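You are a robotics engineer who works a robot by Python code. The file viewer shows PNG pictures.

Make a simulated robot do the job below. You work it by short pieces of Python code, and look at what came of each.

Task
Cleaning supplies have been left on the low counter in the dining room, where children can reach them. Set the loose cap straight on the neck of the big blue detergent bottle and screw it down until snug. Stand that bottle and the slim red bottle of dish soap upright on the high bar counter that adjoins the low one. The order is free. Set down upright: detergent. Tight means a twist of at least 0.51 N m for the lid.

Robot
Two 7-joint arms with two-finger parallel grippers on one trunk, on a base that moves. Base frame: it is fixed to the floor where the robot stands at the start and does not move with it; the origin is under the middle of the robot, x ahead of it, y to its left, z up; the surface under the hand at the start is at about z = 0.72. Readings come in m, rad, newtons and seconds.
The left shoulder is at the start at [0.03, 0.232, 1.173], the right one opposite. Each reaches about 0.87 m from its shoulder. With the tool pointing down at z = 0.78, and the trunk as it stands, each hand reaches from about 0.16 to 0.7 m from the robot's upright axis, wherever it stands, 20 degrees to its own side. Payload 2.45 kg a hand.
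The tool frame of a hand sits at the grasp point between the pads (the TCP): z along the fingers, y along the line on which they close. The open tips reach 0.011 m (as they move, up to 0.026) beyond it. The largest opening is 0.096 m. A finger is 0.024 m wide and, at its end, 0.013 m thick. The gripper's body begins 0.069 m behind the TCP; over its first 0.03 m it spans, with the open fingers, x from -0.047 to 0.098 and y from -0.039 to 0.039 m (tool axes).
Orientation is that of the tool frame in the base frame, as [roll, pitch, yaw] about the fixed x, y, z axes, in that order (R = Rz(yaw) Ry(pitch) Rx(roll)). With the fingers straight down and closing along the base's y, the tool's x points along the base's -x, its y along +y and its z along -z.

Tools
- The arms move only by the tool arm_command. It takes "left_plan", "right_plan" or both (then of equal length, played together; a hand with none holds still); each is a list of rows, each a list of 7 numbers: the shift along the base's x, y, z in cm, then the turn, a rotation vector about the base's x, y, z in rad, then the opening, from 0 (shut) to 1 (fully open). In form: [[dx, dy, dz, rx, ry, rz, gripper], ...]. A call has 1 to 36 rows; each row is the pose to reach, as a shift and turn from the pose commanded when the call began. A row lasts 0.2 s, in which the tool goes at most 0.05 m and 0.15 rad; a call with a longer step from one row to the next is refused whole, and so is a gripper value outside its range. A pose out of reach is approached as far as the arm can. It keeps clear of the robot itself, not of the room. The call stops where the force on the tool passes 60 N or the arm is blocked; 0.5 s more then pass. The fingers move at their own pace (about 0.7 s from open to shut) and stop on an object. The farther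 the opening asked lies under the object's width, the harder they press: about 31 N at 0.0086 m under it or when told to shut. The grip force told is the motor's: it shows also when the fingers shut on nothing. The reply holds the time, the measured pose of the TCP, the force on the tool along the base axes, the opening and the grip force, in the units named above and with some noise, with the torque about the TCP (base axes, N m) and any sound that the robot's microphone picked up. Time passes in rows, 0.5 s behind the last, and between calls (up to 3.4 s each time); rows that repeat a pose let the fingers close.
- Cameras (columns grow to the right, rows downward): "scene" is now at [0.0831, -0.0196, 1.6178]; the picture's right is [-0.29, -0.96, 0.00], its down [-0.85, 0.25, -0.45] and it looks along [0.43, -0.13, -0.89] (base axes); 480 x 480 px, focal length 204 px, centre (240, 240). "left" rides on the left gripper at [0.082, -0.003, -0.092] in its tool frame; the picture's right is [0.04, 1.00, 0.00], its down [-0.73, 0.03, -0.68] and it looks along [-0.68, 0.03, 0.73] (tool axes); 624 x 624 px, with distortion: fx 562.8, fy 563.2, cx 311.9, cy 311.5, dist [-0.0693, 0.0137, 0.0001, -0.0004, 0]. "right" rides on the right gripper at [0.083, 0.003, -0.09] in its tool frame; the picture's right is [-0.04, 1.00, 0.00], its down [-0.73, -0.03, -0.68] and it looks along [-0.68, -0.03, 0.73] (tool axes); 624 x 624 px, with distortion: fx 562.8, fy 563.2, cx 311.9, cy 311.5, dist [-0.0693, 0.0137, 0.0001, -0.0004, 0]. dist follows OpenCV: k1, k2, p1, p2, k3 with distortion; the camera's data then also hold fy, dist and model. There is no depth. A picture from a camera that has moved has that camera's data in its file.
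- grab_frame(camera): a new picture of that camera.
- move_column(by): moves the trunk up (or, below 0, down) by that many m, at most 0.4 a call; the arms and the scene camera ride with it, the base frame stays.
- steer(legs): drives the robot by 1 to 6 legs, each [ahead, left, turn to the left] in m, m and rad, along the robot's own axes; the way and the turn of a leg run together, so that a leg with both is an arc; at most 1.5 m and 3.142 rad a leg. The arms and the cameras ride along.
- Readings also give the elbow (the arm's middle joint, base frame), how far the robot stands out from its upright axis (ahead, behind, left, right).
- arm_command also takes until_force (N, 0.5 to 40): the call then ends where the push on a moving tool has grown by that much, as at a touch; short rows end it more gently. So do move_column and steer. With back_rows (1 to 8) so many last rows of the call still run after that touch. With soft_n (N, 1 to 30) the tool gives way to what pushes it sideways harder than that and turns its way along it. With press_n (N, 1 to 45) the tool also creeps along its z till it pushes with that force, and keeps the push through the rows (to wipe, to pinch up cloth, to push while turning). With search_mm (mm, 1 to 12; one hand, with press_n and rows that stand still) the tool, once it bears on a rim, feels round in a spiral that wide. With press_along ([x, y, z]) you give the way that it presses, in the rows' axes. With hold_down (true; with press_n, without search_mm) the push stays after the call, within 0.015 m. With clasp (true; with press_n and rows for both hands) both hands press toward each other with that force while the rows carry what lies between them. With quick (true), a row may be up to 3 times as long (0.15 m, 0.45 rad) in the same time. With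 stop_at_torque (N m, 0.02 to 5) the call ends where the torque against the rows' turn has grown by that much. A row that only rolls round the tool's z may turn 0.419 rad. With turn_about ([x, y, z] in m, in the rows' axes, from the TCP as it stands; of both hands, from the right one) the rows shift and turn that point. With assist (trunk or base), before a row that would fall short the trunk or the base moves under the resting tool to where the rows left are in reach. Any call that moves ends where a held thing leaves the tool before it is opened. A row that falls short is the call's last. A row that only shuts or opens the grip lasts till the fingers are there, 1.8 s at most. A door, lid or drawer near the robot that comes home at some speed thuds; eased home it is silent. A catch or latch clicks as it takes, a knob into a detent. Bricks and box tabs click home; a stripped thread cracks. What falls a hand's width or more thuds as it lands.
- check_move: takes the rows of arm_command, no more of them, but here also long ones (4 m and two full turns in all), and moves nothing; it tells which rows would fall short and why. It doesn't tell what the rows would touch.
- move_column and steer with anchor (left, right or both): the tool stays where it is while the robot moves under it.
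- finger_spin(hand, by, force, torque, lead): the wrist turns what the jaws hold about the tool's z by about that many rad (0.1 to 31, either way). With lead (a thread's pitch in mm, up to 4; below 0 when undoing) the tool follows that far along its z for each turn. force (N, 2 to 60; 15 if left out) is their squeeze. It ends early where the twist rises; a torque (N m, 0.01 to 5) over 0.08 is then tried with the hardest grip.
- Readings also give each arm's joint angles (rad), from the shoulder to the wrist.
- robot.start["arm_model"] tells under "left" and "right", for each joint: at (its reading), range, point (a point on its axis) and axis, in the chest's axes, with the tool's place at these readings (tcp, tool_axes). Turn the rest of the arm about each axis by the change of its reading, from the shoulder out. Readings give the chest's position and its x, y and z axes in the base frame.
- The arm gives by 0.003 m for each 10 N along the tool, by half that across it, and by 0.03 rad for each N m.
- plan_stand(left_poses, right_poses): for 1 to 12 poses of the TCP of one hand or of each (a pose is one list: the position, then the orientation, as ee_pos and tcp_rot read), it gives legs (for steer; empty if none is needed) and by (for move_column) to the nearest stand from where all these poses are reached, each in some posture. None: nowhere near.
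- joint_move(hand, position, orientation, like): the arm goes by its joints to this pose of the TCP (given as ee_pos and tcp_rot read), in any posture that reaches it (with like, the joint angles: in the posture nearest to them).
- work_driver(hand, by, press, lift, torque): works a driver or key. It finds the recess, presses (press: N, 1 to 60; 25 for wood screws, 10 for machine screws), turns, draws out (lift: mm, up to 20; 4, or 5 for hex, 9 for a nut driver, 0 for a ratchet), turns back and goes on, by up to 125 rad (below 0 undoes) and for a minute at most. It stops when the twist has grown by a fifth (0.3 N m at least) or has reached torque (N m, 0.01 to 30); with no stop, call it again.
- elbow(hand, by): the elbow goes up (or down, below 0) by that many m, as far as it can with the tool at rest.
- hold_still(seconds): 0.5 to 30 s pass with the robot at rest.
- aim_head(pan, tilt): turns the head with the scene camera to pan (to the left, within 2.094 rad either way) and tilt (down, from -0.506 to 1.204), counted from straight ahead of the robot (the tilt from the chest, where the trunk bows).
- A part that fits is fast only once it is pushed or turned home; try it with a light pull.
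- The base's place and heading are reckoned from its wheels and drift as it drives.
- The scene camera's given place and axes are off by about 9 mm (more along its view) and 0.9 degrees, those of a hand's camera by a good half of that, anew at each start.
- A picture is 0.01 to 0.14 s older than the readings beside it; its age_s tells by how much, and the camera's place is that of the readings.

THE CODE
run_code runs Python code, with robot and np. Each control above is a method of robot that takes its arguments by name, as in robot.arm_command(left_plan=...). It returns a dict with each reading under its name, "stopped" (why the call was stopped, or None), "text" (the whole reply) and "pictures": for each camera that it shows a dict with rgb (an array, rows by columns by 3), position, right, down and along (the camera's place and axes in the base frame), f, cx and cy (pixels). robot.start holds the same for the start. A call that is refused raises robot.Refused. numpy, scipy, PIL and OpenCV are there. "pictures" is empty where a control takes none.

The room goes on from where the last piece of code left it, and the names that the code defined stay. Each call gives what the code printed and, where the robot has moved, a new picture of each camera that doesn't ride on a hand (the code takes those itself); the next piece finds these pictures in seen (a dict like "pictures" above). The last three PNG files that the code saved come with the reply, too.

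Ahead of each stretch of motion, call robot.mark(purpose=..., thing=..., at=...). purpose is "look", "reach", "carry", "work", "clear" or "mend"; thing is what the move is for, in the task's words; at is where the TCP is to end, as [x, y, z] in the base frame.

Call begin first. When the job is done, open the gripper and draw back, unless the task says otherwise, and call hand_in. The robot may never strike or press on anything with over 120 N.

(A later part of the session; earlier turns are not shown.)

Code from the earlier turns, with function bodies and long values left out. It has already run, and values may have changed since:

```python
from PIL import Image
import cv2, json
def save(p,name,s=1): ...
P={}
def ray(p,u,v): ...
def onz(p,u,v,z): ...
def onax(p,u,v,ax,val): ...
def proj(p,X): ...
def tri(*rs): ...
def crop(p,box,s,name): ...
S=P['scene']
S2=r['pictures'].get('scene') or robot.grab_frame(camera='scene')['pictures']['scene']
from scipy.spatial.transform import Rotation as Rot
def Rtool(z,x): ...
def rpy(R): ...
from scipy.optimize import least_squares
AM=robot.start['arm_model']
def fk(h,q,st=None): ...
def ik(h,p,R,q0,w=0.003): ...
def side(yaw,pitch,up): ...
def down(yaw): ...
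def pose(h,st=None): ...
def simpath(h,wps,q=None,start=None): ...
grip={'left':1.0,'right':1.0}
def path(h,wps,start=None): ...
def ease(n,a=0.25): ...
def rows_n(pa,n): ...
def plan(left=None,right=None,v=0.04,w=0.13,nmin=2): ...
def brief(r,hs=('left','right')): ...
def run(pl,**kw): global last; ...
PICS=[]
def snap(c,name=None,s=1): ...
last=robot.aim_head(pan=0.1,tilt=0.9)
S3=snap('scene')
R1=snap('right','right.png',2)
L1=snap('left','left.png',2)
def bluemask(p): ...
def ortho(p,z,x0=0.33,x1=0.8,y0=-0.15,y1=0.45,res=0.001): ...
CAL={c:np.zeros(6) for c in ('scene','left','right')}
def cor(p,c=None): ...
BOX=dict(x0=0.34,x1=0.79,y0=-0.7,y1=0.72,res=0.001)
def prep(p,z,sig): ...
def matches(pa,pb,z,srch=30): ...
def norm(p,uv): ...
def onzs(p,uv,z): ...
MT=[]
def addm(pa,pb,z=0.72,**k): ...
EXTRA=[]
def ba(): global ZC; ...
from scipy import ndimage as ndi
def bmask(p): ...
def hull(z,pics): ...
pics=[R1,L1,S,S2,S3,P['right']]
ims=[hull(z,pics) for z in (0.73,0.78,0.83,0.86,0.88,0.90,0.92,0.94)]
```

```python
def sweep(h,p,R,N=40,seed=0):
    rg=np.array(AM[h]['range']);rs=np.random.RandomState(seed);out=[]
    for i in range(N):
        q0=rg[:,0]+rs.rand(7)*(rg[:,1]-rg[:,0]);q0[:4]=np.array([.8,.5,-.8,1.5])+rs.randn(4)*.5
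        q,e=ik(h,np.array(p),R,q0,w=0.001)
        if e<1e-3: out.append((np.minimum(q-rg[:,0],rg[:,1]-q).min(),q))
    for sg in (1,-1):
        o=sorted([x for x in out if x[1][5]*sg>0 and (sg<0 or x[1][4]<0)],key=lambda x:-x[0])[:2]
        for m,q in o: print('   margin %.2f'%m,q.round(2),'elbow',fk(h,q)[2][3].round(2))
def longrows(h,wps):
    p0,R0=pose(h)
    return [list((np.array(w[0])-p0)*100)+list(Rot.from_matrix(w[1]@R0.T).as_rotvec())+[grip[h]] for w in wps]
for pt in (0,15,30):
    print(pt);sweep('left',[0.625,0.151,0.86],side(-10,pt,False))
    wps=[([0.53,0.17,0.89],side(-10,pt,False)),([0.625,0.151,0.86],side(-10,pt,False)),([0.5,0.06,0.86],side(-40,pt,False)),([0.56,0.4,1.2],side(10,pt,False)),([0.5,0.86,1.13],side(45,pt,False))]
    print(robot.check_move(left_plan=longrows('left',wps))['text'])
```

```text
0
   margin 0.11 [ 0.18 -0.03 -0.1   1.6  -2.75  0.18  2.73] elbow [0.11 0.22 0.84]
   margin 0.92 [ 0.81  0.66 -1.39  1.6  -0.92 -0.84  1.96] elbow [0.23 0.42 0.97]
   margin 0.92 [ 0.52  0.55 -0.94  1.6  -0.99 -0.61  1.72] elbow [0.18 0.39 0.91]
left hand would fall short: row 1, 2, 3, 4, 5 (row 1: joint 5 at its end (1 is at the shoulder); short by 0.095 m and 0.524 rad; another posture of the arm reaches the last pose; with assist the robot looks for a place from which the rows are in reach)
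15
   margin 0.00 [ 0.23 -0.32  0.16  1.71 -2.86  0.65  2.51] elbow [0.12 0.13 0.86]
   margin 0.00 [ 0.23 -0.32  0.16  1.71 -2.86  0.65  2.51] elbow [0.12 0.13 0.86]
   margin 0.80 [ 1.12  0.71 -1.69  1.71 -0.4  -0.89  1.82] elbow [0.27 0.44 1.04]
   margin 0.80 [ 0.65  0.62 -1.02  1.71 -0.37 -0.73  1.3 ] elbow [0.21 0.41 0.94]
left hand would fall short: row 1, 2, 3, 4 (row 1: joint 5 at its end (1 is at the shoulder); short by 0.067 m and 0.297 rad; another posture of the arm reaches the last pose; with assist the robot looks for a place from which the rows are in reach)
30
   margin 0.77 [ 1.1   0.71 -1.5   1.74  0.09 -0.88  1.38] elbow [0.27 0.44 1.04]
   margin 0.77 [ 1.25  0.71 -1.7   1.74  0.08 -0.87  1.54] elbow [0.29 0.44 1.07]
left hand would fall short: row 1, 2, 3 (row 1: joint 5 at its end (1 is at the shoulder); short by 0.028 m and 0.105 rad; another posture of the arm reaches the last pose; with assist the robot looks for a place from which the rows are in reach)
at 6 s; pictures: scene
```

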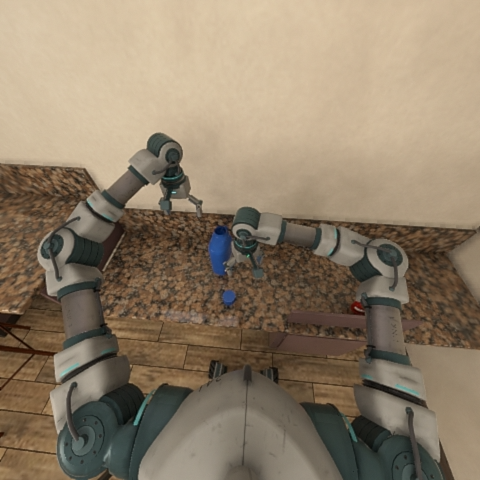

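```python
qg,e=ik('left',np.array([0.625,0.151,0.86]),side(-10,5,True),np.array([0.8,0.66,-1.3,1.6,-0.8,-0.8,-1.3]))
print(qg,e)
for pp in ([0.50,0.19,0.99],[0.50,0.25,1.0]):
    qp,e=ik('left',np.array(pp),side(-12,5,True),qg);print(qp,e)
    q0=np.array(last['left_joint angles'])
    for s in np.linspace(0,1,11):
        p,R,pts=fk('left',q0+(qp-q0)*s);print(p.round(3),R[:,2].round(2),'wrist',pts[5].round(2),'elb',pts[3].round(2))
simpath('left',[([0.48,0.07,0.86],side(-35,5,True)),([0.54,0.3,1.17],side(5,5,True)),([0.5,0.86,1.17],side(45,5,True)),([0.5,0.86,1.13],side(45,5,True)),([0.38,0.74,1.15],side(45,5,True)),([0.48,-0.05,0.98],side(-60,5,True)),([0.35,0.86,1.08],side(55,5,True))],q=qg,start=(np.array([0.625,0.151,0.86]),side(-10,5,True)))
```

```text
[ 0.7964  0.6681 -1.3208  1.6442 -0.7565 -0.7983 -1.3366] 6.352117387680082e-06
[ 0.8396  1.069  -1.314   2.3335 -0.4972 -1.0224 -1.5482] 4.785764091234686e-05
[0.549 0.245 1.172] [ 0. -0. -1.] wrist [0.55 0.25 1.38] elb [0.31 0.42 1.26]
[0.561 0.191 1.125] [ 0.06 -0.25 -0.97] wrist [0.55 0.24 1.32] elb [0.31 0.43 1.23]
[0.56  0.137 1.094] [ 0.1  -0.5  -0.86] wrist [0.54 0.24 1.27] elb [0.3  0.44 1.2 ]
[0.553 0.092 1.079] [ 0.13 -0.71 -0.69] wrist [0.53 0.24 1.22] elb [0.3  0.45 1.17]
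[0.544 0.06  1.076] [ 0.19 -0.86 -0.48] wrist [0.51 0.24 1.18] elb [0.28 0.46 1.14]
[0.538 0.045 1.079] [ 0.28 -0.92 -0.27] wrist [0.48 0.24 1.13] elb [0.27 0.47 1.12]
[0.536 0.047 1.081] [ 0.42 -0.9  -0.08] wrist [0.45 0.23 1.1 ] elb [0.25 0.48 1.1 ]
[0.536 0.066 1.075] [ 0.59 -0.81  0.05] wrist [0.42 0.23 1.07] elb [0.23 0.49 1.08]
[0.534 0.099 1.058] [ 0.76 -0.65  0.09] wrist [0.38 0.23 1.04] elb [0.21 0.5  1.06]
[0.524 0.141 1.028] [ 0.9  -0.44  0.04] wrist [0.34 0.23 1.02] elb [0.19 0.51 1.05]
[0.5  0.19 0.99] [ 0.97 -0.21 -0.09] wrist [0.3  0.23 1.01] elb [0.17 0.52 1.04]
[ 0.8367  1.2621 -1.2844  2.333  -0.5175 -0.8665 -1.4194] 4.57422931550871e-05
[0.549 0.245 1.172] [ 0. -0. -1.] wrist [0.55 0.25 1.38] elb [0.31 0.42 1.26]
[0.56  0.203 1.125] [ 0.06 -0.25 -0.97] wrist [0.55 0.25 1.33] elb [0.31 0.43 1.23]
[0.56  0.161 1.093] [ 0.1  -0.48 -0.87] wrist [0.54 0.26 1.27] elb [0.3  0.45 1.2 ]
[0.555 0.127 1.076] [ 0.15 -0.68 -0.72] wrist [0.52 0.27 1.22] elb [0.28 0.47 1.17]
[0.548 0.104 1.07 ] [ 0.22 -0.82 -0.53] wrist [0.5  0.27 1.18] elb [0.27 0.48 1.14]
[0.544 0.095 1.07 ] [ 0.32 -0.89 -0.33] wrist [0.48 0.28 1.14] elb [0.25 0.5  1.12]
[0.541 0.102 1.07 ] [ 0.45 -0.88 -0.16] wrist [0.45 0.28 1.1 ] elb [0.23 0.51 1.11]
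[0.54  0.124 1.065] [ 0.61 -0.79 -0.04] wrist [0.41 0.29 1.07] elb [0.2  0.52 1.1 ]
[0.536 0.158 1.052] [ 0.77 -0.64  0.02] wrist [0.38 0.29 1.05] elb [0.18 0.53 1.09]
[0.524 0.201 1.029] [ 0.9  -0.44 -0.  ] wrist [0.34 0.29 1.03] elb [0.15 0.54 1.08]
[0.5  0.25 1.  ] [ 0.97 -0.21 -0.09] wrist [0.3  0.29 1.02] elb [0.13 0.55 1.09]
[0.48 0.07 0.86] q [ 0.69  0.82 -1.43  1.99 -0.97 -0.62 -1.29] err 0.0000 elbow [0.19 0.47 0.97] wrist [0.31 0.19 0.88]
[0.54 0.3  1.17] q [ 1.28  1.22 -1.14  2.36  0.15 -1.22 -1.78] err 0.0000 elbow [0.17 0.55 1.14] wrist [0.33 0.28 1.19]
[0.5  0.86 1.17] q [ 1.26  1.55 -1.15  1.2   0.28 -0.46 -1.88] err 0.0000 elbow [0.07 0.58 1.17] wrist [0.35 0.71 1.19]
[0.5  0.86 1.13] q [ 1.18  1.54 -1.2   1.2   0.09 -0.44 -1.61] err 0.0000 elbow [0.07 0.58 1.17] wrist [0.35 0.71 1.15]
[0.38 0.74 1.15] q [ 1.2   2.01 -1.33  1.98  0.02 -0.77 -1.38] err 0.0000 elbow [-0.08  0.56  1.23] wrist [0.23 0.59 1.17]
[ 0.48 -0.05  0.98] q [ 1.22  0.68 -1.66  2.02 -0.62 -0.34 -1.33] err 0.0000 elbow [0.29 0.43 1.06] wrist [0.38 0.13 1.  ]
[0.35 0.86 1.08] q [ 1.13  1.89 -1.49  1.6  -0.2  -0.69 -1.07] err 0.0000 elbow [-0.04  0.57  1.21] wrist [0.23 0.69 1.1 ]
at 6 s; pictures: none, as the robot has not moved
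```

```python
robot.mark(purpose="reach",thing="loose cap",at=[0.444,0.090,0.75])
r=run(plan(right=[([0.444,0.090,0.83],down(35))]))
R2=snap('right','right.png',2)
addm(R2,R1,ZC,srch=12);addm(R2,S3,ZC,srch=12)
ba()
```

```text
t 8.0 stopped None
left [0.5544, 0.2445, 1.1684] [-3.14, 0.0, 3.142] F [-0.2, 0.3, -0.4] T [-0.05, 0.01, -0.02] w 0.096 0.0 q [1.892, 0.641, -1.398, 1.321, -1.433, 1.948, -2.416] elb [0.3098, 0.4109, 1.2573]
right [0.4436, 0.0906, 0.8292] [-3.13, -0.001, -2.532] F [-0.3, 0.4, 0.5] T [0.0, 0.0, 0.02] w 0.0959 0.1 q [1.456, 0.024, -1.766, 1.436, -1.719, 1.36, -2.309] elb [0.367, -0.2109, 1.1104]
  > right joints allow a turn about the tool's z of: [5.76, -0.698]
right right 74
right scene 20
scene [ 0.002   0.0079 -0.0102 -0.0063  0.0074  0.0096] [0.0017 0.0024 0.0018 0.0022 0.0018 0.0015]
left [-0.0071 -0.0009  0.0012 -0.0012 -0.0113  0.0082] [0.0028 0.0024 0.0022 0.004  0.0042 0.0024]
right [-0.0049  0.0045 -0.009  -0.0049 -0.0048  0.0001] [0.0011 0.0017 0.0019 0.0014 0.0017 0.0014]
z 0.7232825568719332 0.0025334872459613746
right right 89 [-0.0005  0.0004] [0.0004 0.0002]
right left 75 [-0.0002 -0.0001] [0.0006 0.0003]
right scene 42 [-0.0007 -0.0003] [0.0005 0.0003]
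left scene 33 [-0.0006 -0.0005] [0.0005 0.0003]
right scene 82 [ 0.0005 -0.0012] [0.0004 0.0007]
right scene 47 [0.0003 0.0003] [0.0004 0.0003]
left scene 33 [-0.      0.0006] [0.0004 0.0003]
right scene 47 [-0.0005  0.0007] [0.0006 0.0003]
scene scene 330 [-0.001   0.0003] [0.0005 0.0005]
right right 74 [ 0.0007 -0.    ] [0.0003 0.0003]
right scene 20 [-0.0004 -0.0004] [0.0004 0.0002]
at 8 s; pictures: scene, right.png
```

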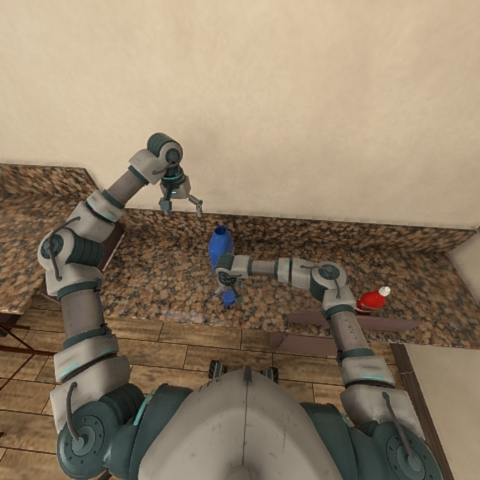

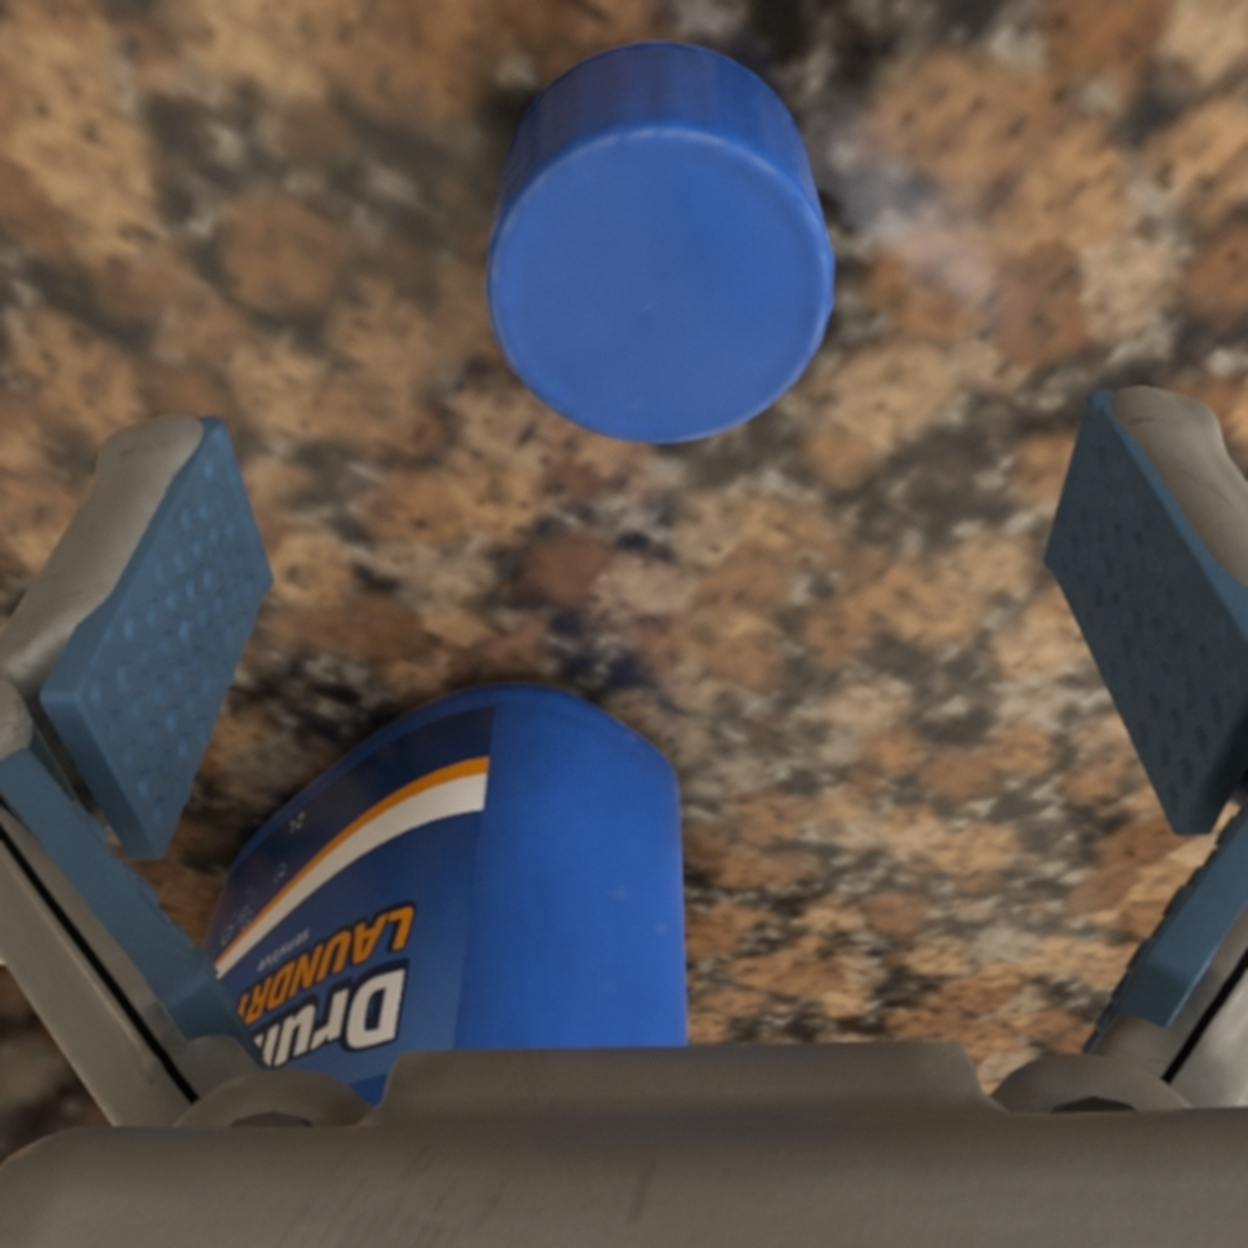

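```python
S5=snap('scene')
def intool(p,h):
    t,R=pose(h,p['st']);q=dict(p);q['position']=R.T@(np.array(p['position'])-t)
    for k in ('right','down','along'): q[k]=R.T@np.array(p[k])
    return q
for p,h in ((R1,'right'),(R2,'right'),(L1,'left')):
    q=intool(p,h);print(q['position'],q['along'],q['right'])
TR=intool(R2,'right');TL=intool(L1,'left')
pads={'right':[(1,-1,0,220,418),(-1,-1,0,272,583),(-1,-1,1,163,855),(1,-1,1,77,700),(1,1,0,1093,392),(-1,1,0,1045,560),(-1,1,1,1175,833)],
      'left':[(1,-1,0,177,434),(-1,-1,0,224,608),(-1,-1,1,88,916),(1,-1,1,3,760),(1,1,0,1103,461),(-1,1,0,1040,630),(-1,1,1,1172,935)]}
def padres(C,g):
    out=[]
    for h,T in (('right',TR),('left',TL)):
        a=np.array(pads[h],float);X=np.c_[a[:,0]*g[0],a[:,1]*g[1],g[2]-a[:,2]*g[3]]
        out.append((proj(cor(T,C[h]),X)-(a[:,3:]/2-0.25)).ravel())
    return np.concatenate(out)
def cor(p,c=None):
    if c is None: c=CAL[p['cam']]+p.get('d',0)
    M=np.c_[p['right'],p['down'],p['along']];U,_,Vt=np.linalg.svd(M);M=U@Vt
    M2=M@Rot.from_rotvec(c[3:]).as_matrix()
    q=dict(p);q['position']=np.array(p['position'])+M@c[:3];q['right'],q['down'],q['along']=M2.T
    return q
def ba(verbose=False):
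    global ZC,G
    cams=['scene','left','right'];pics={}
    for pa,pb,m in MT: pics[id(pa)]=pa;pics[id(pb)]=pb
    ids=list(pics);g0=np.array([.011,.048,.011,.0375])
    def f(x):
        C={c:x[6*i:6*i+6] for i,c in enumerate(cams)};z=x[18];g=x[19:23];D=dict(zip(ids,x[23:].reshape(-1,6)));res=[]
        Q={i:cor(p,C[p['cam']]+D[i]) for i,p in pics.items()}
        for pa,pb,m in MT:
            s=0.0007 if 'scene' in (pa['cam'],pb['cam']) else 0.0003
            s*=max(1,np.sqrt(len(m)/20))
            res.append(((onzs(Q[id(pa)],m[:,:2],z)-onzs(Q[id(pb)],m[:,2:],z))[:,:2]/s).ravel())
        res.append(padres(C,g)/1.2);res.append((g-g0)/[.002,.0005,.001,.004])
        for c in cams: res.append(C[c]/((1 if c=='scene' else 0.55)*np.array([.006,.006,.009,.01,.01,.01])))
        for i in ids: res.append(D[i]/np.array([.0008]*3+[.002]*3))
        res.append([(z-0.72)/0.004]);return np.concatenate(res)
    s=least_squares(f,np.r_[np.zeros(18),0.72,g0,np.zeros(6*len(ids))],loss='soft_l1',f_scale=2,x_scale=0.01)
    sd=np.sqrt(np.diag(np.linalg.inv(s.jac.T@s.jac)))
    for i,c in enumerate(cams): CAL[c]=s.x[6*i:6*i+6];print(c,CAL[c],sd[6*i:6*i+6])
    ZC=s.x[18];G=s.x[19:23];print('z',ZC,sd[18],'pad',G,'pad rms',padres(CAL,G).std())
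    for i,d in zip(ids,s.x[23:].reshape(-1,6)):
        pics[i]['d']=d
        if verbose: print(pics[i]['cam'],d)
ba(True)
def contour(p,seed,thr=0.03):
    m=bluemask(p).astype(np.float32);m=cv2.resize(cv2.GaussianBlur(m,(0,0),0.7),None,fx=4,fy=4,interpolation=cv2.INTER_LINEAR)
    lab,_=ndi.label(m>thr);k=lab==lab[int(seed[1]*4),int(seed[0]*4)]
    c=max(cv2.findContours(k.astype(np.uint8),cv2.RETR_EXTERNAL,cv2.CHAIN_APPROX_NONE)[0],key=len)[:,0]
    c=(c+0.5)/4-0.5;return c[(c.min(1)>2)&(c.max(1)<p['rgb'].shape[0]-3)]
th=np.linspace(0,2*np.pi,120,endpoint=False)
def circ(x,y,z,r): return np.c_[x+r*np.cos(th),y+r*np.sin(th),np.full(len(th),z)]
from scipy.spatial import ConvexHull
def hulld(uv,pts):
    E=ConvexHull(uv).equations;return (pts@E[:,:2].T+E[:,2]).max(1)
cs=[(R2,contour(R2,(330,140))[::10]),(R1,contour(R1,(398,34))[::5])]
def f(x): return np.concatenate([hulld(proj(cor(p),np.vstack([circ(x[0],x[1],ZC,x[3]),circ(x[0],x[1],x[2],x[3])])),c) for p,c in cs])
s=least_squares(f,[.444,.09,.76,.027],x_scale=.01,loss='soft_l1');print('cap',s.x,s.fun.std())
print('neck',tri(ray(cor(R1),688/2,991/2),ray(cor(L1),297/2,377/2)))
```

```text
[ 0.0835  0.0056 -0.0883] [-0.6793 -0.0282  0.7334] [-0.0396  0.9993  0.0019]
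[ 0.0823  0.0028 -0.0906] [-0.6785 -0.0246  0.7342] [-0.038   0.9993 -0.0015]
[ 0.08   -0.0029 -0.0906] [-0.6773  0.0287  0.7352] [ 0.0399  0.9992 -0.0021]
scene [-0.0012  0.0064 -0.0057 -0.0067  0.0033  0.0027] [0.0012 0.0016 0.0017 0.0018 0.0018 0.0019]
left [-0.0016 -0.0002  0.0063  0.0012 -0.0037  0.0042] [0.0003 0.0007 0.0012 0.0027 0.0024 0.0018]
right [-0.0039  0.0071  0.0003 -0.0008  0.0051 -0.0027] [0.0003 0.0007 0.0013 0.0015 0.0018 0.0016]
z 0.7167820873205658 0.0016727741742928342 pad [0.0114 0.0483 0.0109 0.0425] pad rms 2.2834212199111485
right [-0.001   0.0012 -0.0004  0.     -0.      0.0001]
right [ 0.0004 -0.0004 -0.0002 -0.001   0.0022 -0.0002]
left [-0.0001 -0.0002  0.0007 -0.0006 -0.0001  0.0001]
scene [-0.0002 -0.0001 -0.0003 -0.0003 -0.0001 -0.0001]
scene [ 0.0002 -0.0005 -0.0007 -0.0003 -0.0005  0.0002]
scene [-0.0001  0.0007  0.0012  0.0004  0.0007 -0.0001]
right [ 0.0004 -0.0004 -0.0002 -0.0006 -0.0004 -0.0003]
cap [0.4482 0.0963 0.7545 0.0288] 0.917278453908478
neck (array([0.6483, 0.1513, 0.9687]), [0.0004161189763537525, 0.000416118976353634])
at 8 s; pictures: none, as the robot has not moved
```

```python
r=robot.grab_frame(camera='right');print([k for k in r.keys()])
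def snap(c,name=None,s=1):
    global last
    r=robot.grab_frame(camera=c);p=r['pictures'][c];p['cam']=c
    if 'left_ee_pos' in r: last=r
    p['st']={k:v for k,v in last.items() if k!='pictures'};PICS.append(p)
    if name: save(p,name,s)
    return p
robot.mark(purpose="reach",thing="loose cap",at=[0.4478,0.0958,0.751])
r=run(plan(right=[([0.4478,0.0958,0.79],down(35),0.9),([0.4478,0.0958,0.751],down(35),0.8)],v=0.025))
R3=snap('right','right.png',2)
```

```text
['stopped', 'text', 'taken', 'pictures']
t 9.2 stopped None
left [0.5544, 0.2446, 1.1684] [-3.14, 0.0, 3.142] F [0.2, -0.6, -0.3] T [0.01, -0.02, 0.02] w 0.096 0.1 q [1.892, 0.641, -1.398, 1.319, -1.433, 1.948, -2.416] elb [0.3098, 0.4109, 1.2573]
right [0.4453, 0.0966, 0.7514] [3.132, -0.001, -2.533] F [-1.0, 0.6, -0.1] T [0.01, -0.02, 0.04] w 0.0766 0.0 q [1.326, -0.024, -1.833, 1.278, -1.785, 1.241, -2.377] elb [0.3536, -0.1945, 1.0673]
  > right joints allow a turn about the tool's z of: [5.76, -0.524]
at 9 s; pictures: scene, right.png
```

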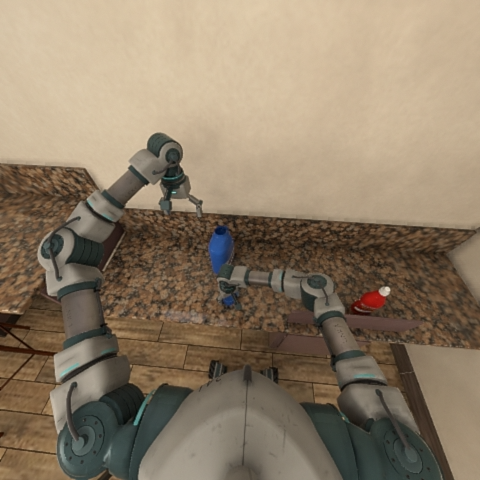

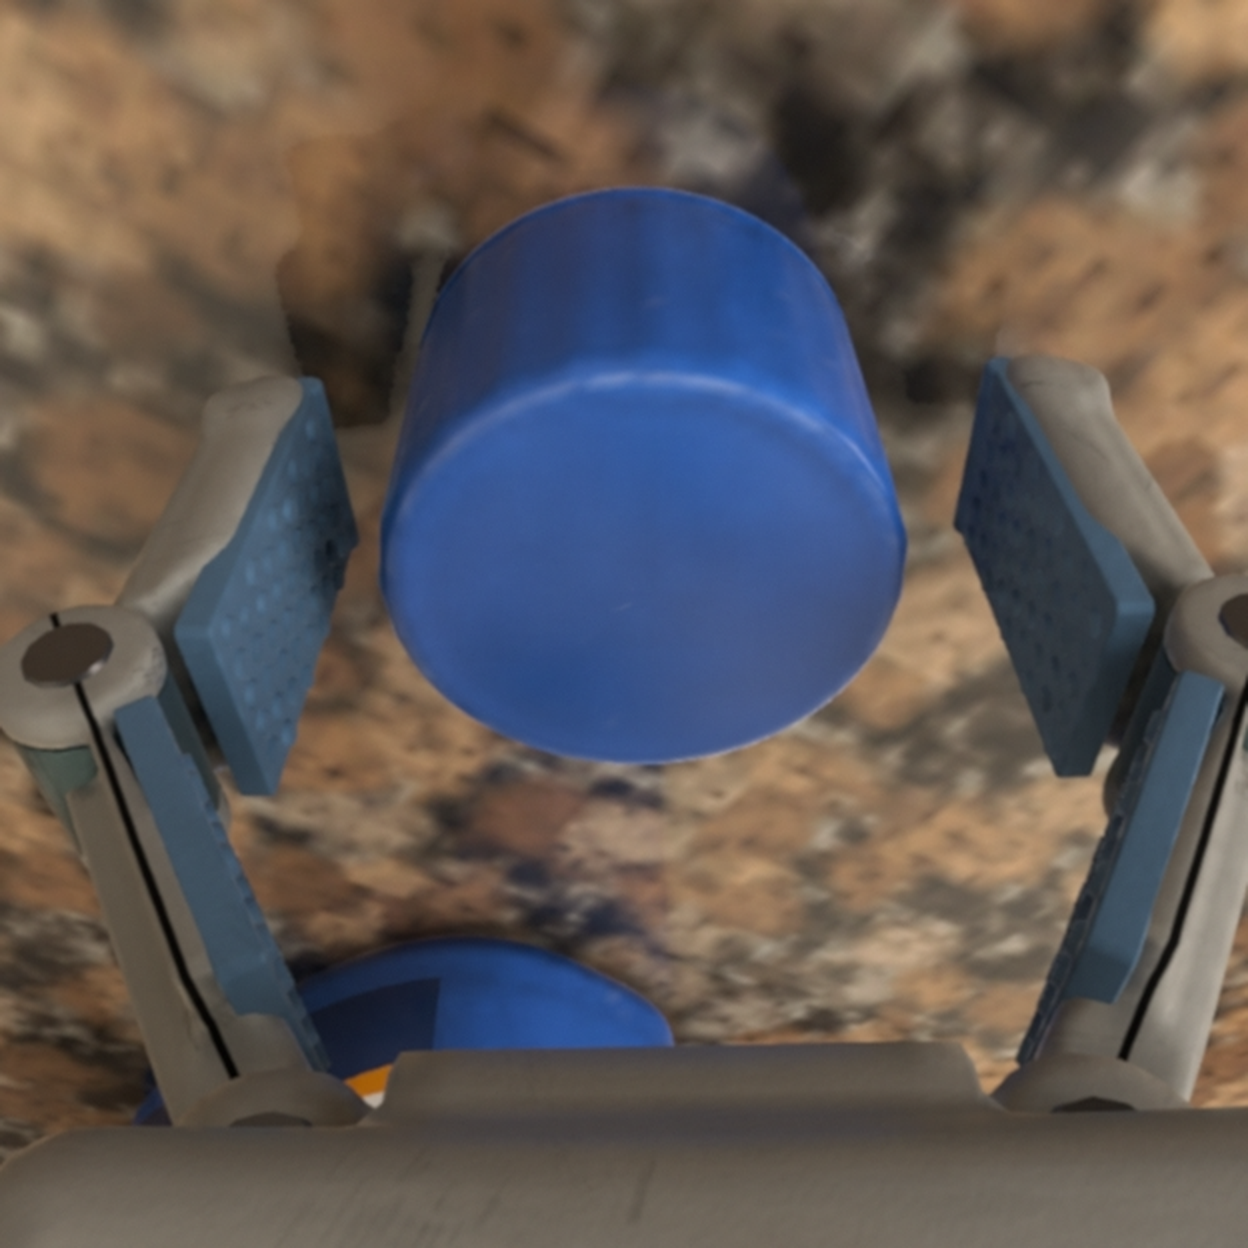

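```python
print(robot.grab_frame(camera='right')['text'])
print(intool(R3,'right')['position'],intool(R3,'right')['along'])
addm(R3,R2,ZC,srch=10);addm(R3,R1,ZC,srch=10)
TR=dict(R2);TR.pop('d',None);TR.update(position=np.array([0.083,0.003,-0.090]),along=np.array([-0.678,-0.0288,0.7345]),right=np.array([-0.041,0.9991,0.0013]))
TR['down']=np.cross(TR['along'],TR['right'])
ba(True)
cs=[(R3,contour(R3,(320,270))[::14]),(R2,contour(R2,(330,140))[::10]),(R1,contour(R1,(398,34))[::5])]
def capm(x,y,z0,z1,r): return np.vstack([circ(x,y,z0,r),circ(x,y,z1-.002,r),circ(x,y,z1,r-.002)])
def f(x): return np.concatenate([hulld(proj(cor(p),capm(x[0],x[1],x[4],x[2],x[3])),c) for p,c in cs])
s=least_squares(f,[.444,.09,.76,.027,.717],x_scale=.01,loss='soft_l1');print('cap',s.x,s.fun.std())
for rr in (0.0275,0.028,0.0285,0.029):
    s=least_squares(lambda x:hulld(proj(cor(TR),capm(x[0],x[1],x[2],x[3],rr)*[1,1,-1]),cs[0][1]),[0,0,-.034,.004],x_scale=.01,loss='soft_l1');print(rr,'in tool',s.x,s.fun.std())
```

```text
taken
[ 0.0827  0.0028 -0.0899] [-0.6794 -0.0246  0.7334]
right right 14
right right 14
scene [-0.0013  0.0061 -0.0058 -0.0066  0.0028  0.0022] [0.0012 0.0016 0.0017 0.0017 0.0018 0.0019]
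left [-0.0017 -0.0003  0.0059  0.0011 -0.0033  0.004 ] [0.0003 0.0007 0.0013 0.0026 0.0024 0.0018]
right [-0.0036  0.008  -0.0001 -0.0011  0.0057 -0.0031] [0.0003 0.0007 0.0013 0.0013 0.0018 0.0015]
z 0.7177062028990551 0.0015419997040657623 pad [0.0114 0.0485 0.011  0.0427] pad rms 2.263306633022146
right [-0.0009  0.0009 -0.0004  0.0003 -0.0002 -0.    ]
right [ 0.0006 -0.0006 -0.0001 -0.0004  0.0023 -0.0003]
left [ 0.0002 -0.      0.0004 -0.0008  0.0002 -0.0001]
scene [-0.0002 -0.0001 -0.0004 -0.0003 -0.0001 -0.    ]
scene [ 0.0002 -0.0004 -0.0008 -0.0003 -0.0005  0.0002]
scene [ 0.      0.0007  0.0012  0.0004  0.0007 -0.0001]
right [ 0.0005 -0.0006 -0.0004 -0.0002 -0.0005 -0.0003]
right [-0.0006  0.0001  0.0001 -0.001  -0.0001 -0.0001]
cap [0.4482 0.0967 0.7578 0.0286 0.7171] 2.21350239834084
0.0275 in tool [ 0.0009 -0.0016 -0.0303  0.0094] 3.290010921845355
0.028 in tool [-0.0005 -0.0016 -0.0326  0.0078] 3.2906155352951134
0.0285 in tool [-0.0019 -0.0016 -0.0349  0.0062] 3.291201758037014
0.029 in tool [-0.0033 -0.0016 -0.0372  0.0046] 3.291770397000473
at 9 s; pictures: none, as the robot has not moved
```

```python
def edgepts(p,uv,w=6,ch=None):
    H=ConvexHull(uv);poly=uv[H.vertices];poly=np.vstack([poly,poly[:1]])
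    L=np.r_[0,np.cumsum(np.linalg.norm(np.diff(poly,axis=0),axis=1))];t=np.linspace(0,L[-1],100,endpoint=False)
    pts=np.c_[np.interp(t,L,poly[:,0]),np.interp(t,L,poly[:,1])];tg=np.roll(pts,-1,0)-np.roll(pts,1,0);n=np.c_[tg[:,1],-tg[:,0]];n/=np.linalg.norm(n,axis=1)[:,None]
    a=p['rgb'].astype(np.float32);im=cv2.GaussianBlur(a[...,2]-a[...,0] if ch is None else ch,(0,0),0.8);s=np.arange(-w,w+.01,.25);out=[]
    for c,nn in zip(pts,n):
        q=c+s[:,None]*nn
        if q.min()<1 or q.max()>im.shape[0]-2: continue
        v=ndi.map_coordinates(im,[q[:,1],q[:,0]],order=3);g=-np.gradient(v)
        if ch is not None: g=abs(g)
        out.append(q[g.argmax()])
    return np.array(out)
x=np.array([0.4482,0.0967,0.7578,0.0283,0.7171])
cs=[(p,edgepts(p,proj(cor(p),capm(x[0],x[1],x[4],x[2],x[3])))) for p in (R3,R2,R1)]
s=least_squares(f,x,x_scale=.01,loss='cauchy');print('cap',s.x,np.median(abs(s.fun)));CAP=s.x
for rr in (0.0275,0.028,0.0285):
    s=least_squares(lambda x:hulld(proj(cor(TR),capm(x[0],x[1],x[2],x[3],rr)*[1,1,-1]),cs[0][1]),[0,0,-.034,.004],x_scale=.01,loss='cauchy');print(rr,'in tool',s.x,np.median(abs(s.fun)))
```

```text
cap [0.4478 0.0961 0.7588 0.0283 0.7189] 0.4399219405362942
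0.0275 in tool [ 0.0009 -0.0018 -0.0293  0.0095] 0.5117597535415825
0.028 in tool [-0.0005 -0.0019 -0.0316  0.0079] 0.5124572987314195
0.0285 in tool [-0.0019 -0.0019 -0.0339  0.0064] 0.5131613202913741
at 9 s; pictures: none, as the robot has not moved
```

```python
rv=Rot.from_matrix(down(35)@pose('right')[1].T).as_rotvec()*0.6
robot.mark(purpose="reach",thing="loose cap",at=[0.4476,0.0959,0.7514])
r=run({'right_plan':[[0.21,-0.08,0,*rv,0.7],[0.21,-0.08,0,*rv,0.55],[0.21,-0.08,0,*rv,0.4]]})
R4=snap('right','a.png',2)
if 0.05<r['right_width']<0.06:
    pl=plan(right=[([0.445,0.088,0.81],down(35)),([0.385,-0.09,1.06],down(46))])
    print(robot.check_move(**pl)['text'])
    robot.mark(purpose="carry",thing="loose cap",at=[0.385,-0.09,1.06])
    r=run(pl)
    R5=snap('right','right.png',2)
```

```text
t 10.4 stopped None
left [0.5545, 0.2445, 1.1683] [-3.14, 0.0, 3.142] F [-0.2, 0.0, 0.5] T [-0.01, 0.03, 0.04] w 0.096 0.0 q [1.892, 0.641, -1.398, 1.319, -1.433, 1.948, -2.416] elb [0.3098, 0.4109, 1.2573]
right [0.4484, 0.0956, 0.7522] [-3.141, 0.0, -2.526] F [-0.6, 0.2, 0.7] T [0.01, 0.01, 0.0] w 0.0573 30.3 q [1.328, -0.03, -1.836, 1.269, -1.789, 1.246, -2.382] elb [0.3565, -0.1928, 1.0671]
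  > left_mean force: [-0.04, 0.16, 0.19]
  > right_mean force: [0.03, -0.09, -0.05]
  > right joints allow a turn about the tool's z of: [5.934, -0.524]
every row is in reach
t 14.0 stopped None
left [0.5544, 0.2439, 1.1685] [3.141, 0.0, 3.142] F [-0.5, -0.5, -0.5] T [0.01, 0.01, 0.0] w 0.096 0.1 q [1.894, 0.641, -1.398, 1.318, -1.433, 1.95, -2.419] elb [0.3091, 0.4134, 1.2602]
right [0.3854, -0.0897, 1.0581] [-3.142, 0.004, -2.34] F [-0.4, -0.4, -0.3] T [-0.04, -0.05, -0.03] w 0.0573 30.1 q [1.819, 0.606, -1.499, 2.073, -1.342, 1.649, -2.461] elb [0.3229, -0.4042, 1.2335]
  > right joints allow a turn about the tool's z of: [5.934, -0.524]
at 14 s; pictures: scene, a.png, right.png
```

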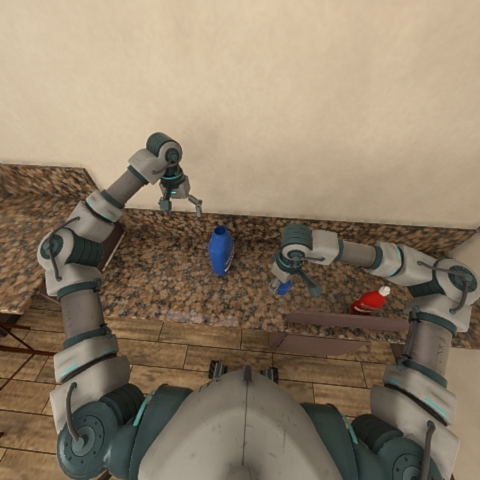

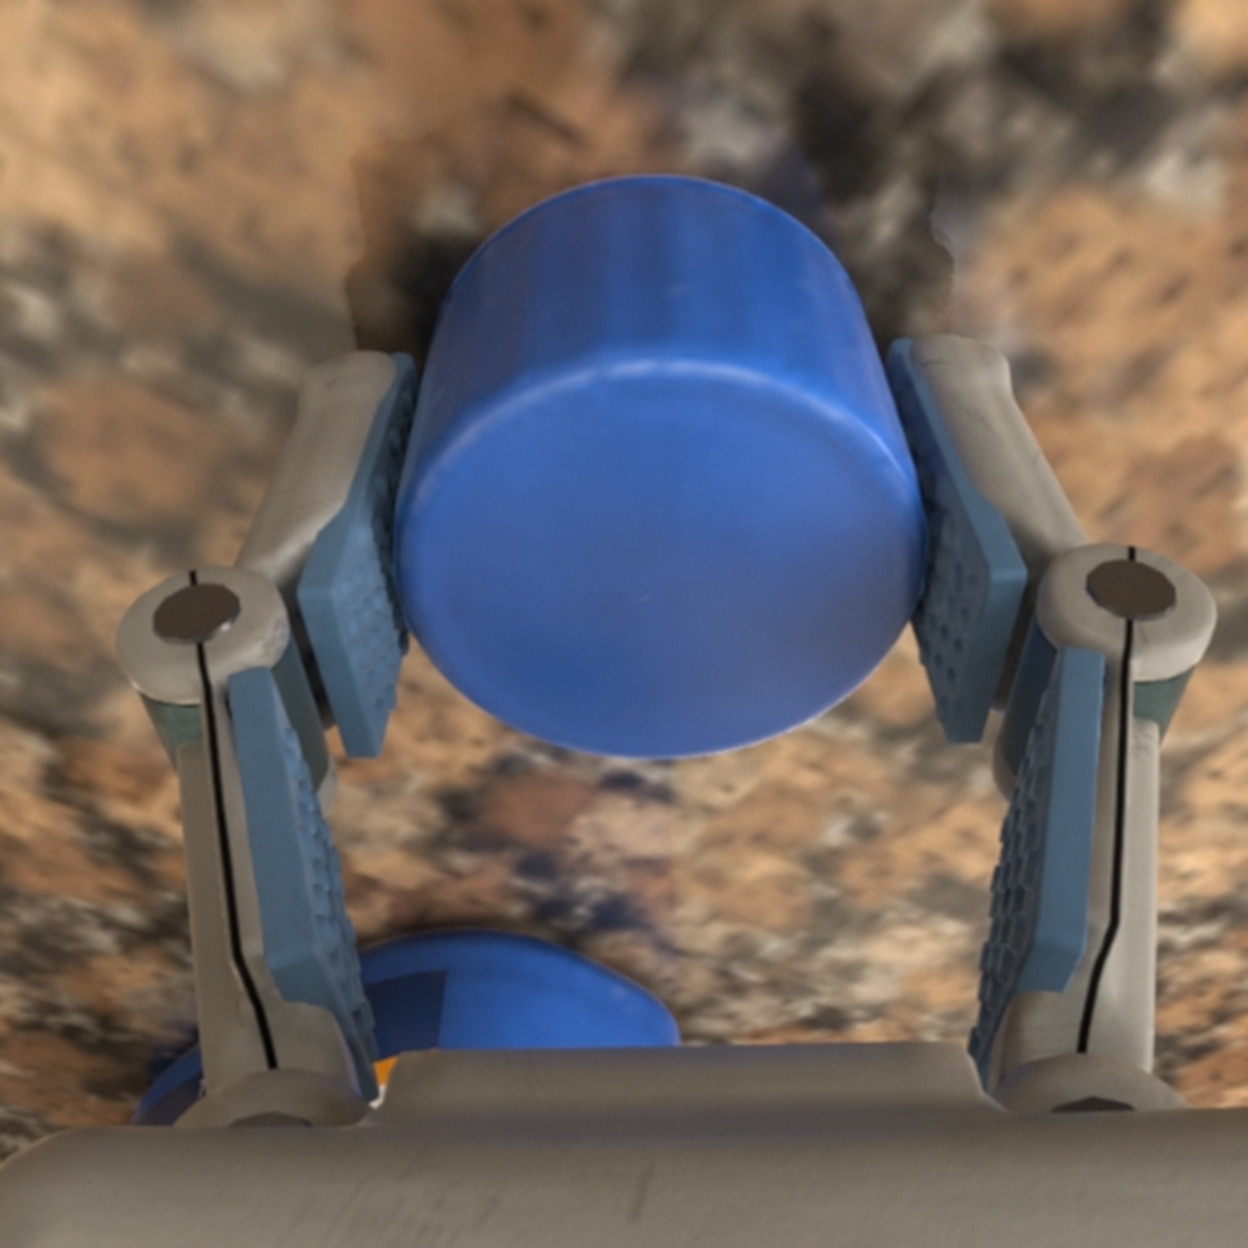

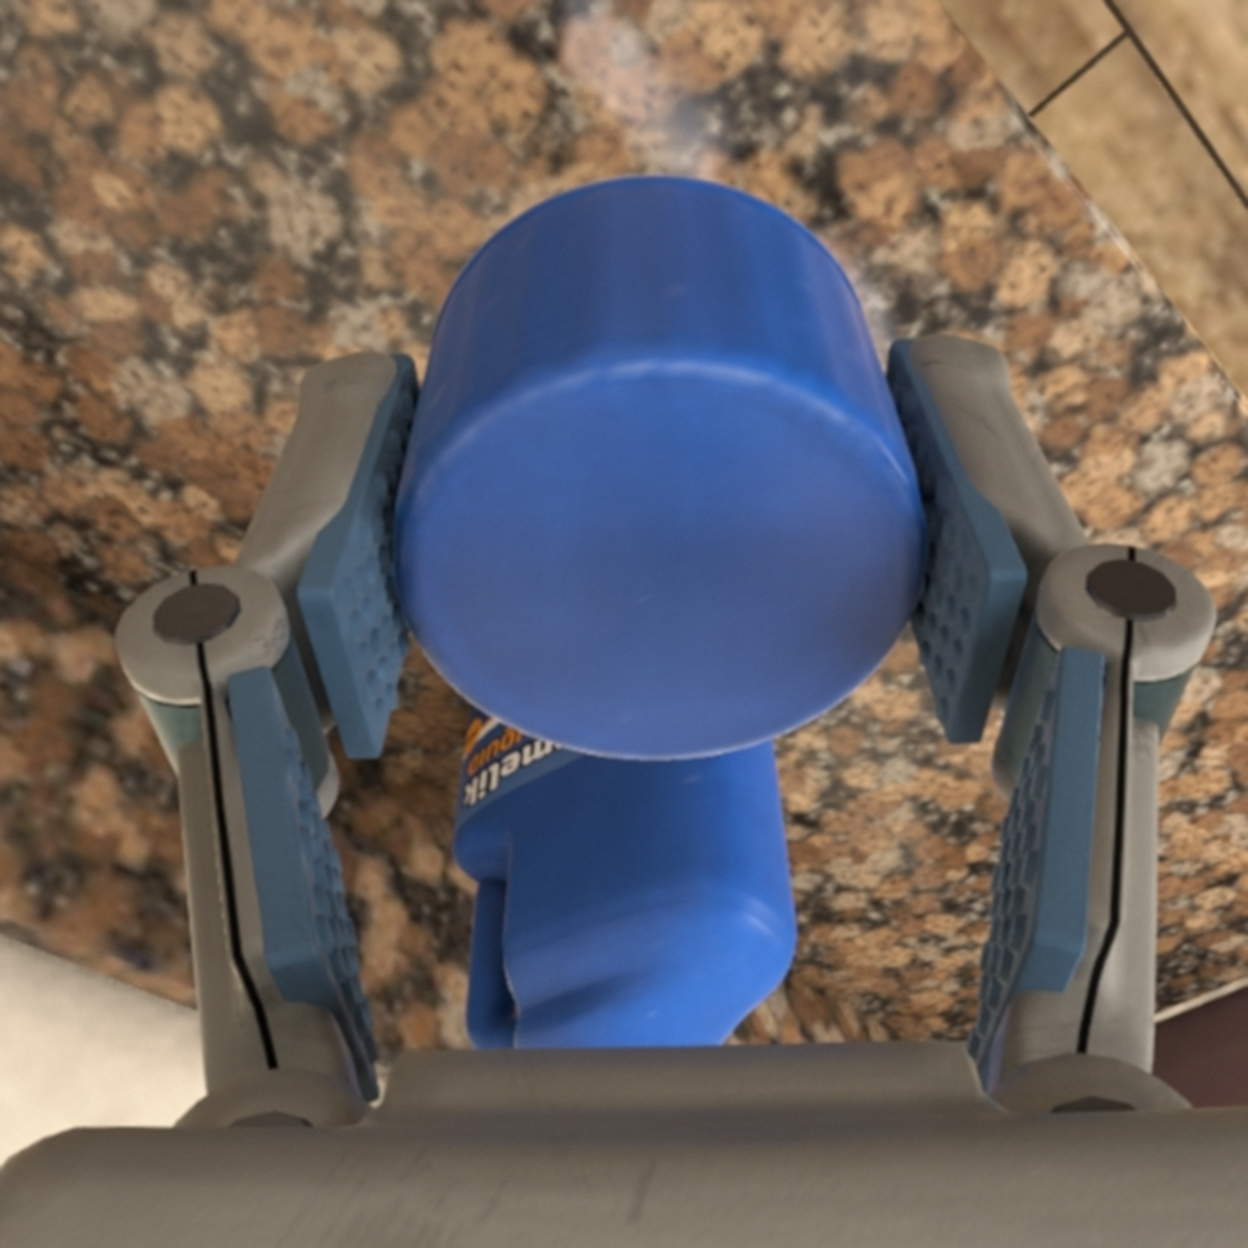

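```python
pp=np.array([0.49,0.179,0.99]);Rp=side(-10,5,True)
qp,e=ik('left',pp,Rp,np.array([0.7,0.9,-1.15,2.3,-0.5,-0.95,-1.6]));print(qp,e)
q0=np.array(last['left_joint angles'])
for s_ in np.linspace(0,1,6): print(fk('left',q0+(qp-q0)*s_)[0])
robot.mark(purpose="reach",thing="big blue detergent bottle",at=[0.625,0.155,0.86])
last=robot.joint_move(hand='left',position=pp.tolist(),orientation=rpy(Rp),like=qp.tolist());brief(last)
L2=snap('left','left.png',2)
```

```text
[ 0.6789  1.0032 -1.1522  2.3663 -0.4914 -1.0758 -1.6676] 9.059799223936128e-06
[0.5491 0.2432 1.1723]
[0.557  0.1225 1.0909]
[0.5364 0.0394 1.0785]
[0.5282 0.0292 1.0895]
[0.5276 0.0864 1.0652]
[0.49  0.179 0.99 ]
t 18.9 stopped None
left [0.4899, 0.1785, 0.9905] [-3.128, -1.482, -0.189] F [0.2, -1.0, 0.2] T [0.03, -0.03, 0.01] w 0.096 0.0 q [0.649, 1.002, -1.124, 2.381, -0.492, -1.077, -1.688] elb [0.1608, 0.508, 1.0091]
right [0.3853, -0.0894, 1.0581] [-3.142, 0.004, -2.34] F [0.2, 0.4, 0.2] T [-0.01, -0.03, 0.01] w 0.0573 29.9 q [1.815, 0.606, -1.503, 2.072, -1.346, 1.646, -2.464] elb [0.323, -0.4037, 1.2376]
at 19 s; pictures: scene, left.png
```

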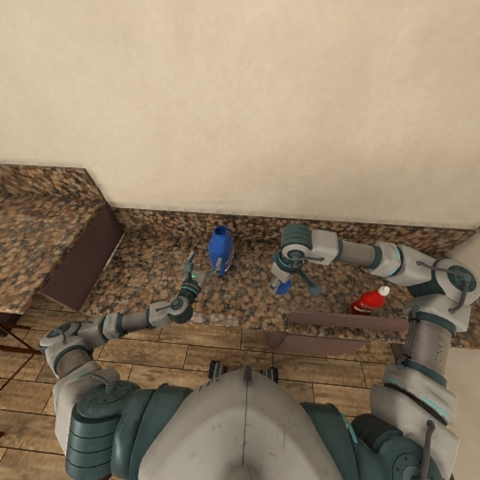

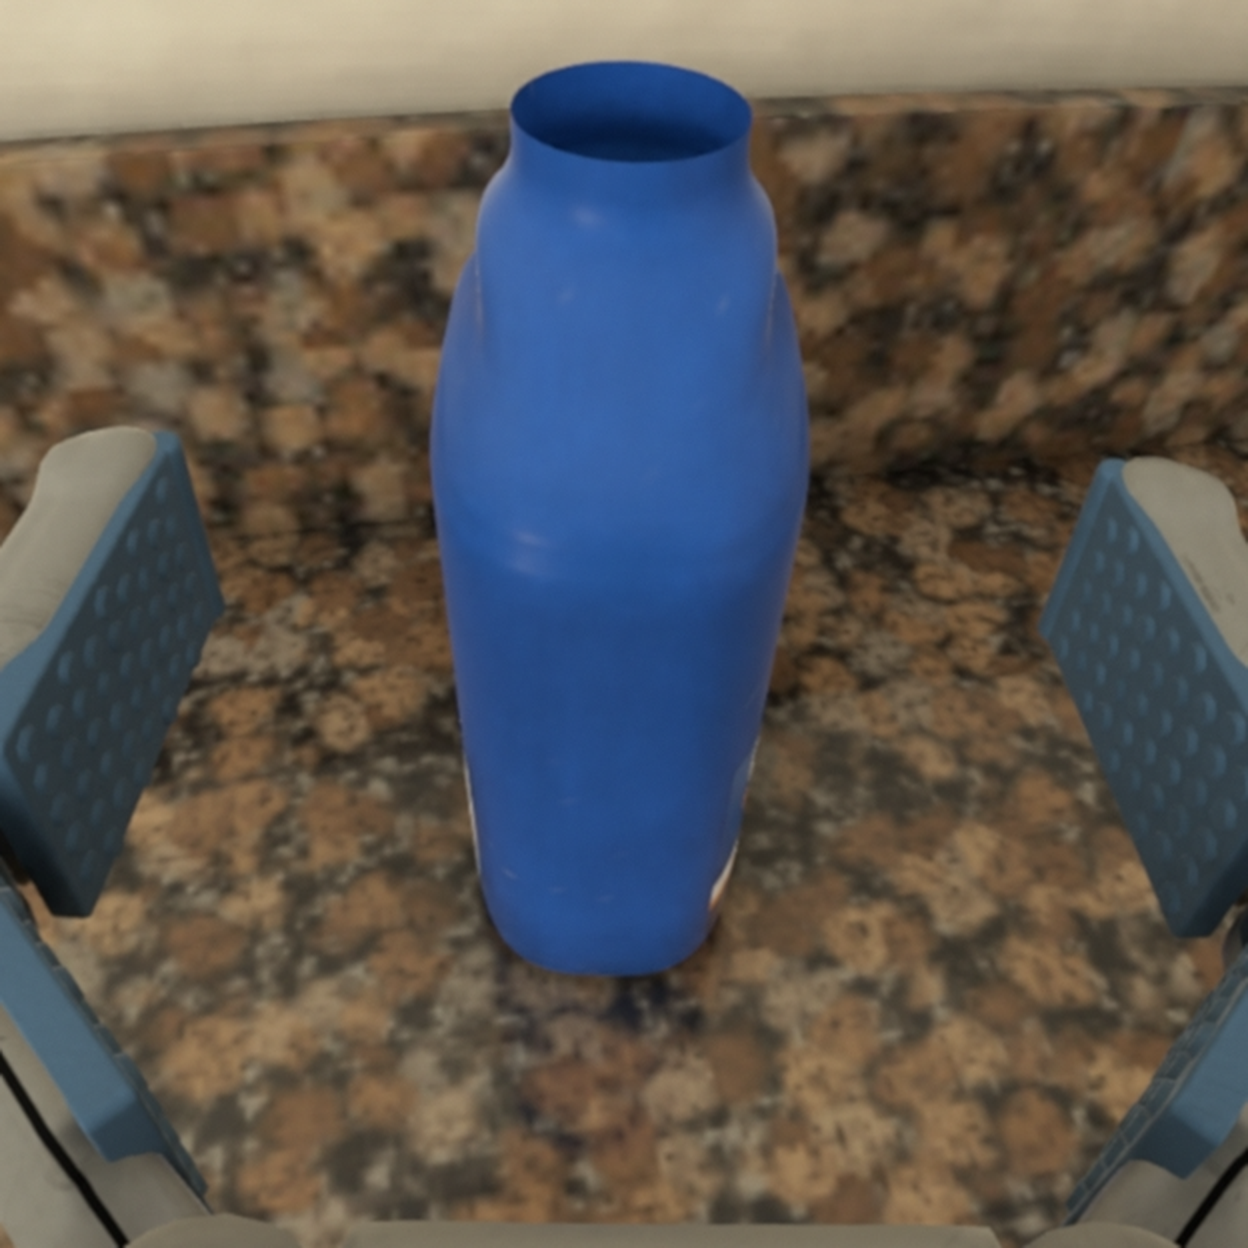

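```python
S6=snap('scene','scene.png',3)
addm(L2,R1,ZC,srch=12);addm(L2,L1,ZC,srch=12);addm(L2,R5,ZC,srch=12);addm(R5,R1,ZC,srch=12);addm(L2,S6,ZC,srch=12);addm(S6,S,ZC,srch=12);addm(L2,R2,ZC,srch=12)
ba()
def h2(a): return np.array(a,float)/2-0.25
N,e=tri(ray(cor(R1),*h2([688,991])),ray(cor(L1),*h2([297,377])),ray(cor(L2),*h2([631,110])));print('neck',N,e)
sil=[(L2,h2([(440,545),(452,650),(465,760),(480,880),(500,935),(540,966),(610,976),(680,962),(715,920),(738,850),(758,745),(780,630),(800,530)])),
(R1,h2([(825,460),(855,590),(884,720),(720,365),(770,380),(810,415),(660,388),(600,445),(540,520)])),
(R2,h2([(677,775),(682,900),(686,1040),(520,683),(590,703),(640,735),(440,700),(350,750),(250,835)])),
(R5,h2([(773,750),(793,900)])),(L1,h2([(526,10),(505,180),(490,260)]))]
def sup(x,z,sh=0):
    cx,cy,yaw,a,b,n=x[:6];c,s=np.cos(th),np.sin(th)
    u=(a-sh)*np.sign(c)*abs(c)**(2/n);v=(b-sh)*np.sign(s)*abs(s)**(2/n)
    return np.c_[cx+u*np.cos(yaw)-v*np.sin(yaw),cy+u*np.sin(yaw)+v*np.cos(yaw),np.full(len(th),z)]
def body(x): return np.vstack([sup(x,ZC,0.005),sup(x,ZC+0.008),sup(x,0.9)])
def f(x): return np.r_[np.concatenate([hulld(proj(cor(p),body(x)),c) for p,c in sil]),((N[1]-x[1])*np.cos(x[2])-(N[0]-x[0])*np.sin(x[2]))/0.0005]
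s=least_squares(f,[.648,.151,-.17,.08,.042,3],x_scale=[.01,.01,.1,.01,.01,1],loss='soft_l1');B=s.x;print(B,s.fun.round(1))
ims=[]
for p in (L2,R5,R1,L1):
    im=p['rgb'].copy()
    for z in (0.72,0.82,0.86,0.89): cv2.polylines(im,[proj(cor(p),sup(B,z)).astype(np.int32)],True,(255,255,0),1)
    ims.append(im)
Image.fromarray(np.vstack([np.hstack(ims[:2]),np.hstack(ims[2:])])).save('a.png')
c5=edgepts(R5,proj(cor(TR),capm(0,0,-.033,.007,.0283)*[1,1,-1]))
s=least_squares(lambda x:hulld(proj(cor(TR),capm(x[0],x[1],x[2],x[3],.0283)*[1,1,-1]),c5),[0,0,-.034,.004],x_scale=.01,loss='cauchy');print('cap in tool',s.x,np.median(abs(s.fun)))
```

```text
left right 104
left left 54
left right 5
right right 72
left scene 21
scene scene 326
left right 49
scene [-0.0009  0.0061 -0.0065 -0.0058  0.0023  0.0016] [0.0011 0.0014 0.0015 0.0015 0.0015 0.0016]
left [-0.0018  0.0003  0.0052  0.0004 -0.0027  0.0036] [0.0002 0.0005 0.001  0.0016 0.0014 0.0015]
right [-0.0037  0.0085 -0.001  -0.0021  0.0062 -0.0039] [0.0002 0.0005 0.001  0.0011 0.0015 0.0013]
z 0.719552727850179 0.001074052218378734 pad [0.0114 0.0486 0.0101 0.0428] pad rms 2.3013048371775757
neck [0.6476 0.1517 0.9712] [0.0003803295344528428, 0.00046087288288480555, 0.00025328467001117756]
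code20:13: RuntimeWarning: divide by zero encountered in power
  u=(a-sh)*np.sign(c)*abs(c)**(2/n);v=(b-sh)*np.sign(s)*abs(s)**(2/n)
code20:13: RuntimeWarning: invalid value encountered in multiply
  u=(a-sh)*np.sign(c)*abs(c)**(2/n);v=(b-sh)*np.sign(s)*abs(s)**(2/n)
Traceback (most recent call last):
  File "code20", line 17, in <module>
    s=least_squares(f,[.648,.151,-.17,.08,.042,3],x_scale=[.01,.01,.1,.01,.01,1],loss='soft_l1');B=s.x;print(B,s.fun.round(1))
  File "code20", line 16, in f
    def f(x): return np.r_[np.concatenate([hulld(proj(cor(p),body(x)),c) for p,c in sil]),((N[1]-x[1])*np.cos(x[2])-(N[0]-x[0])*np.sin(x[2]))/0.0005]
                                           ~~~~~^^^^^^^^^^^^^^^^^^^^^^^^
  File "code14", line 57, in hulld
    E=ConvexHull(uv).equations;return (pts@E[:,:2].T+E[:,2]).max(1)
      ~~~~~~~~~~^^^^
ValueError: Points cannot contain NaN
at 19 s; pictures: scene.png
```

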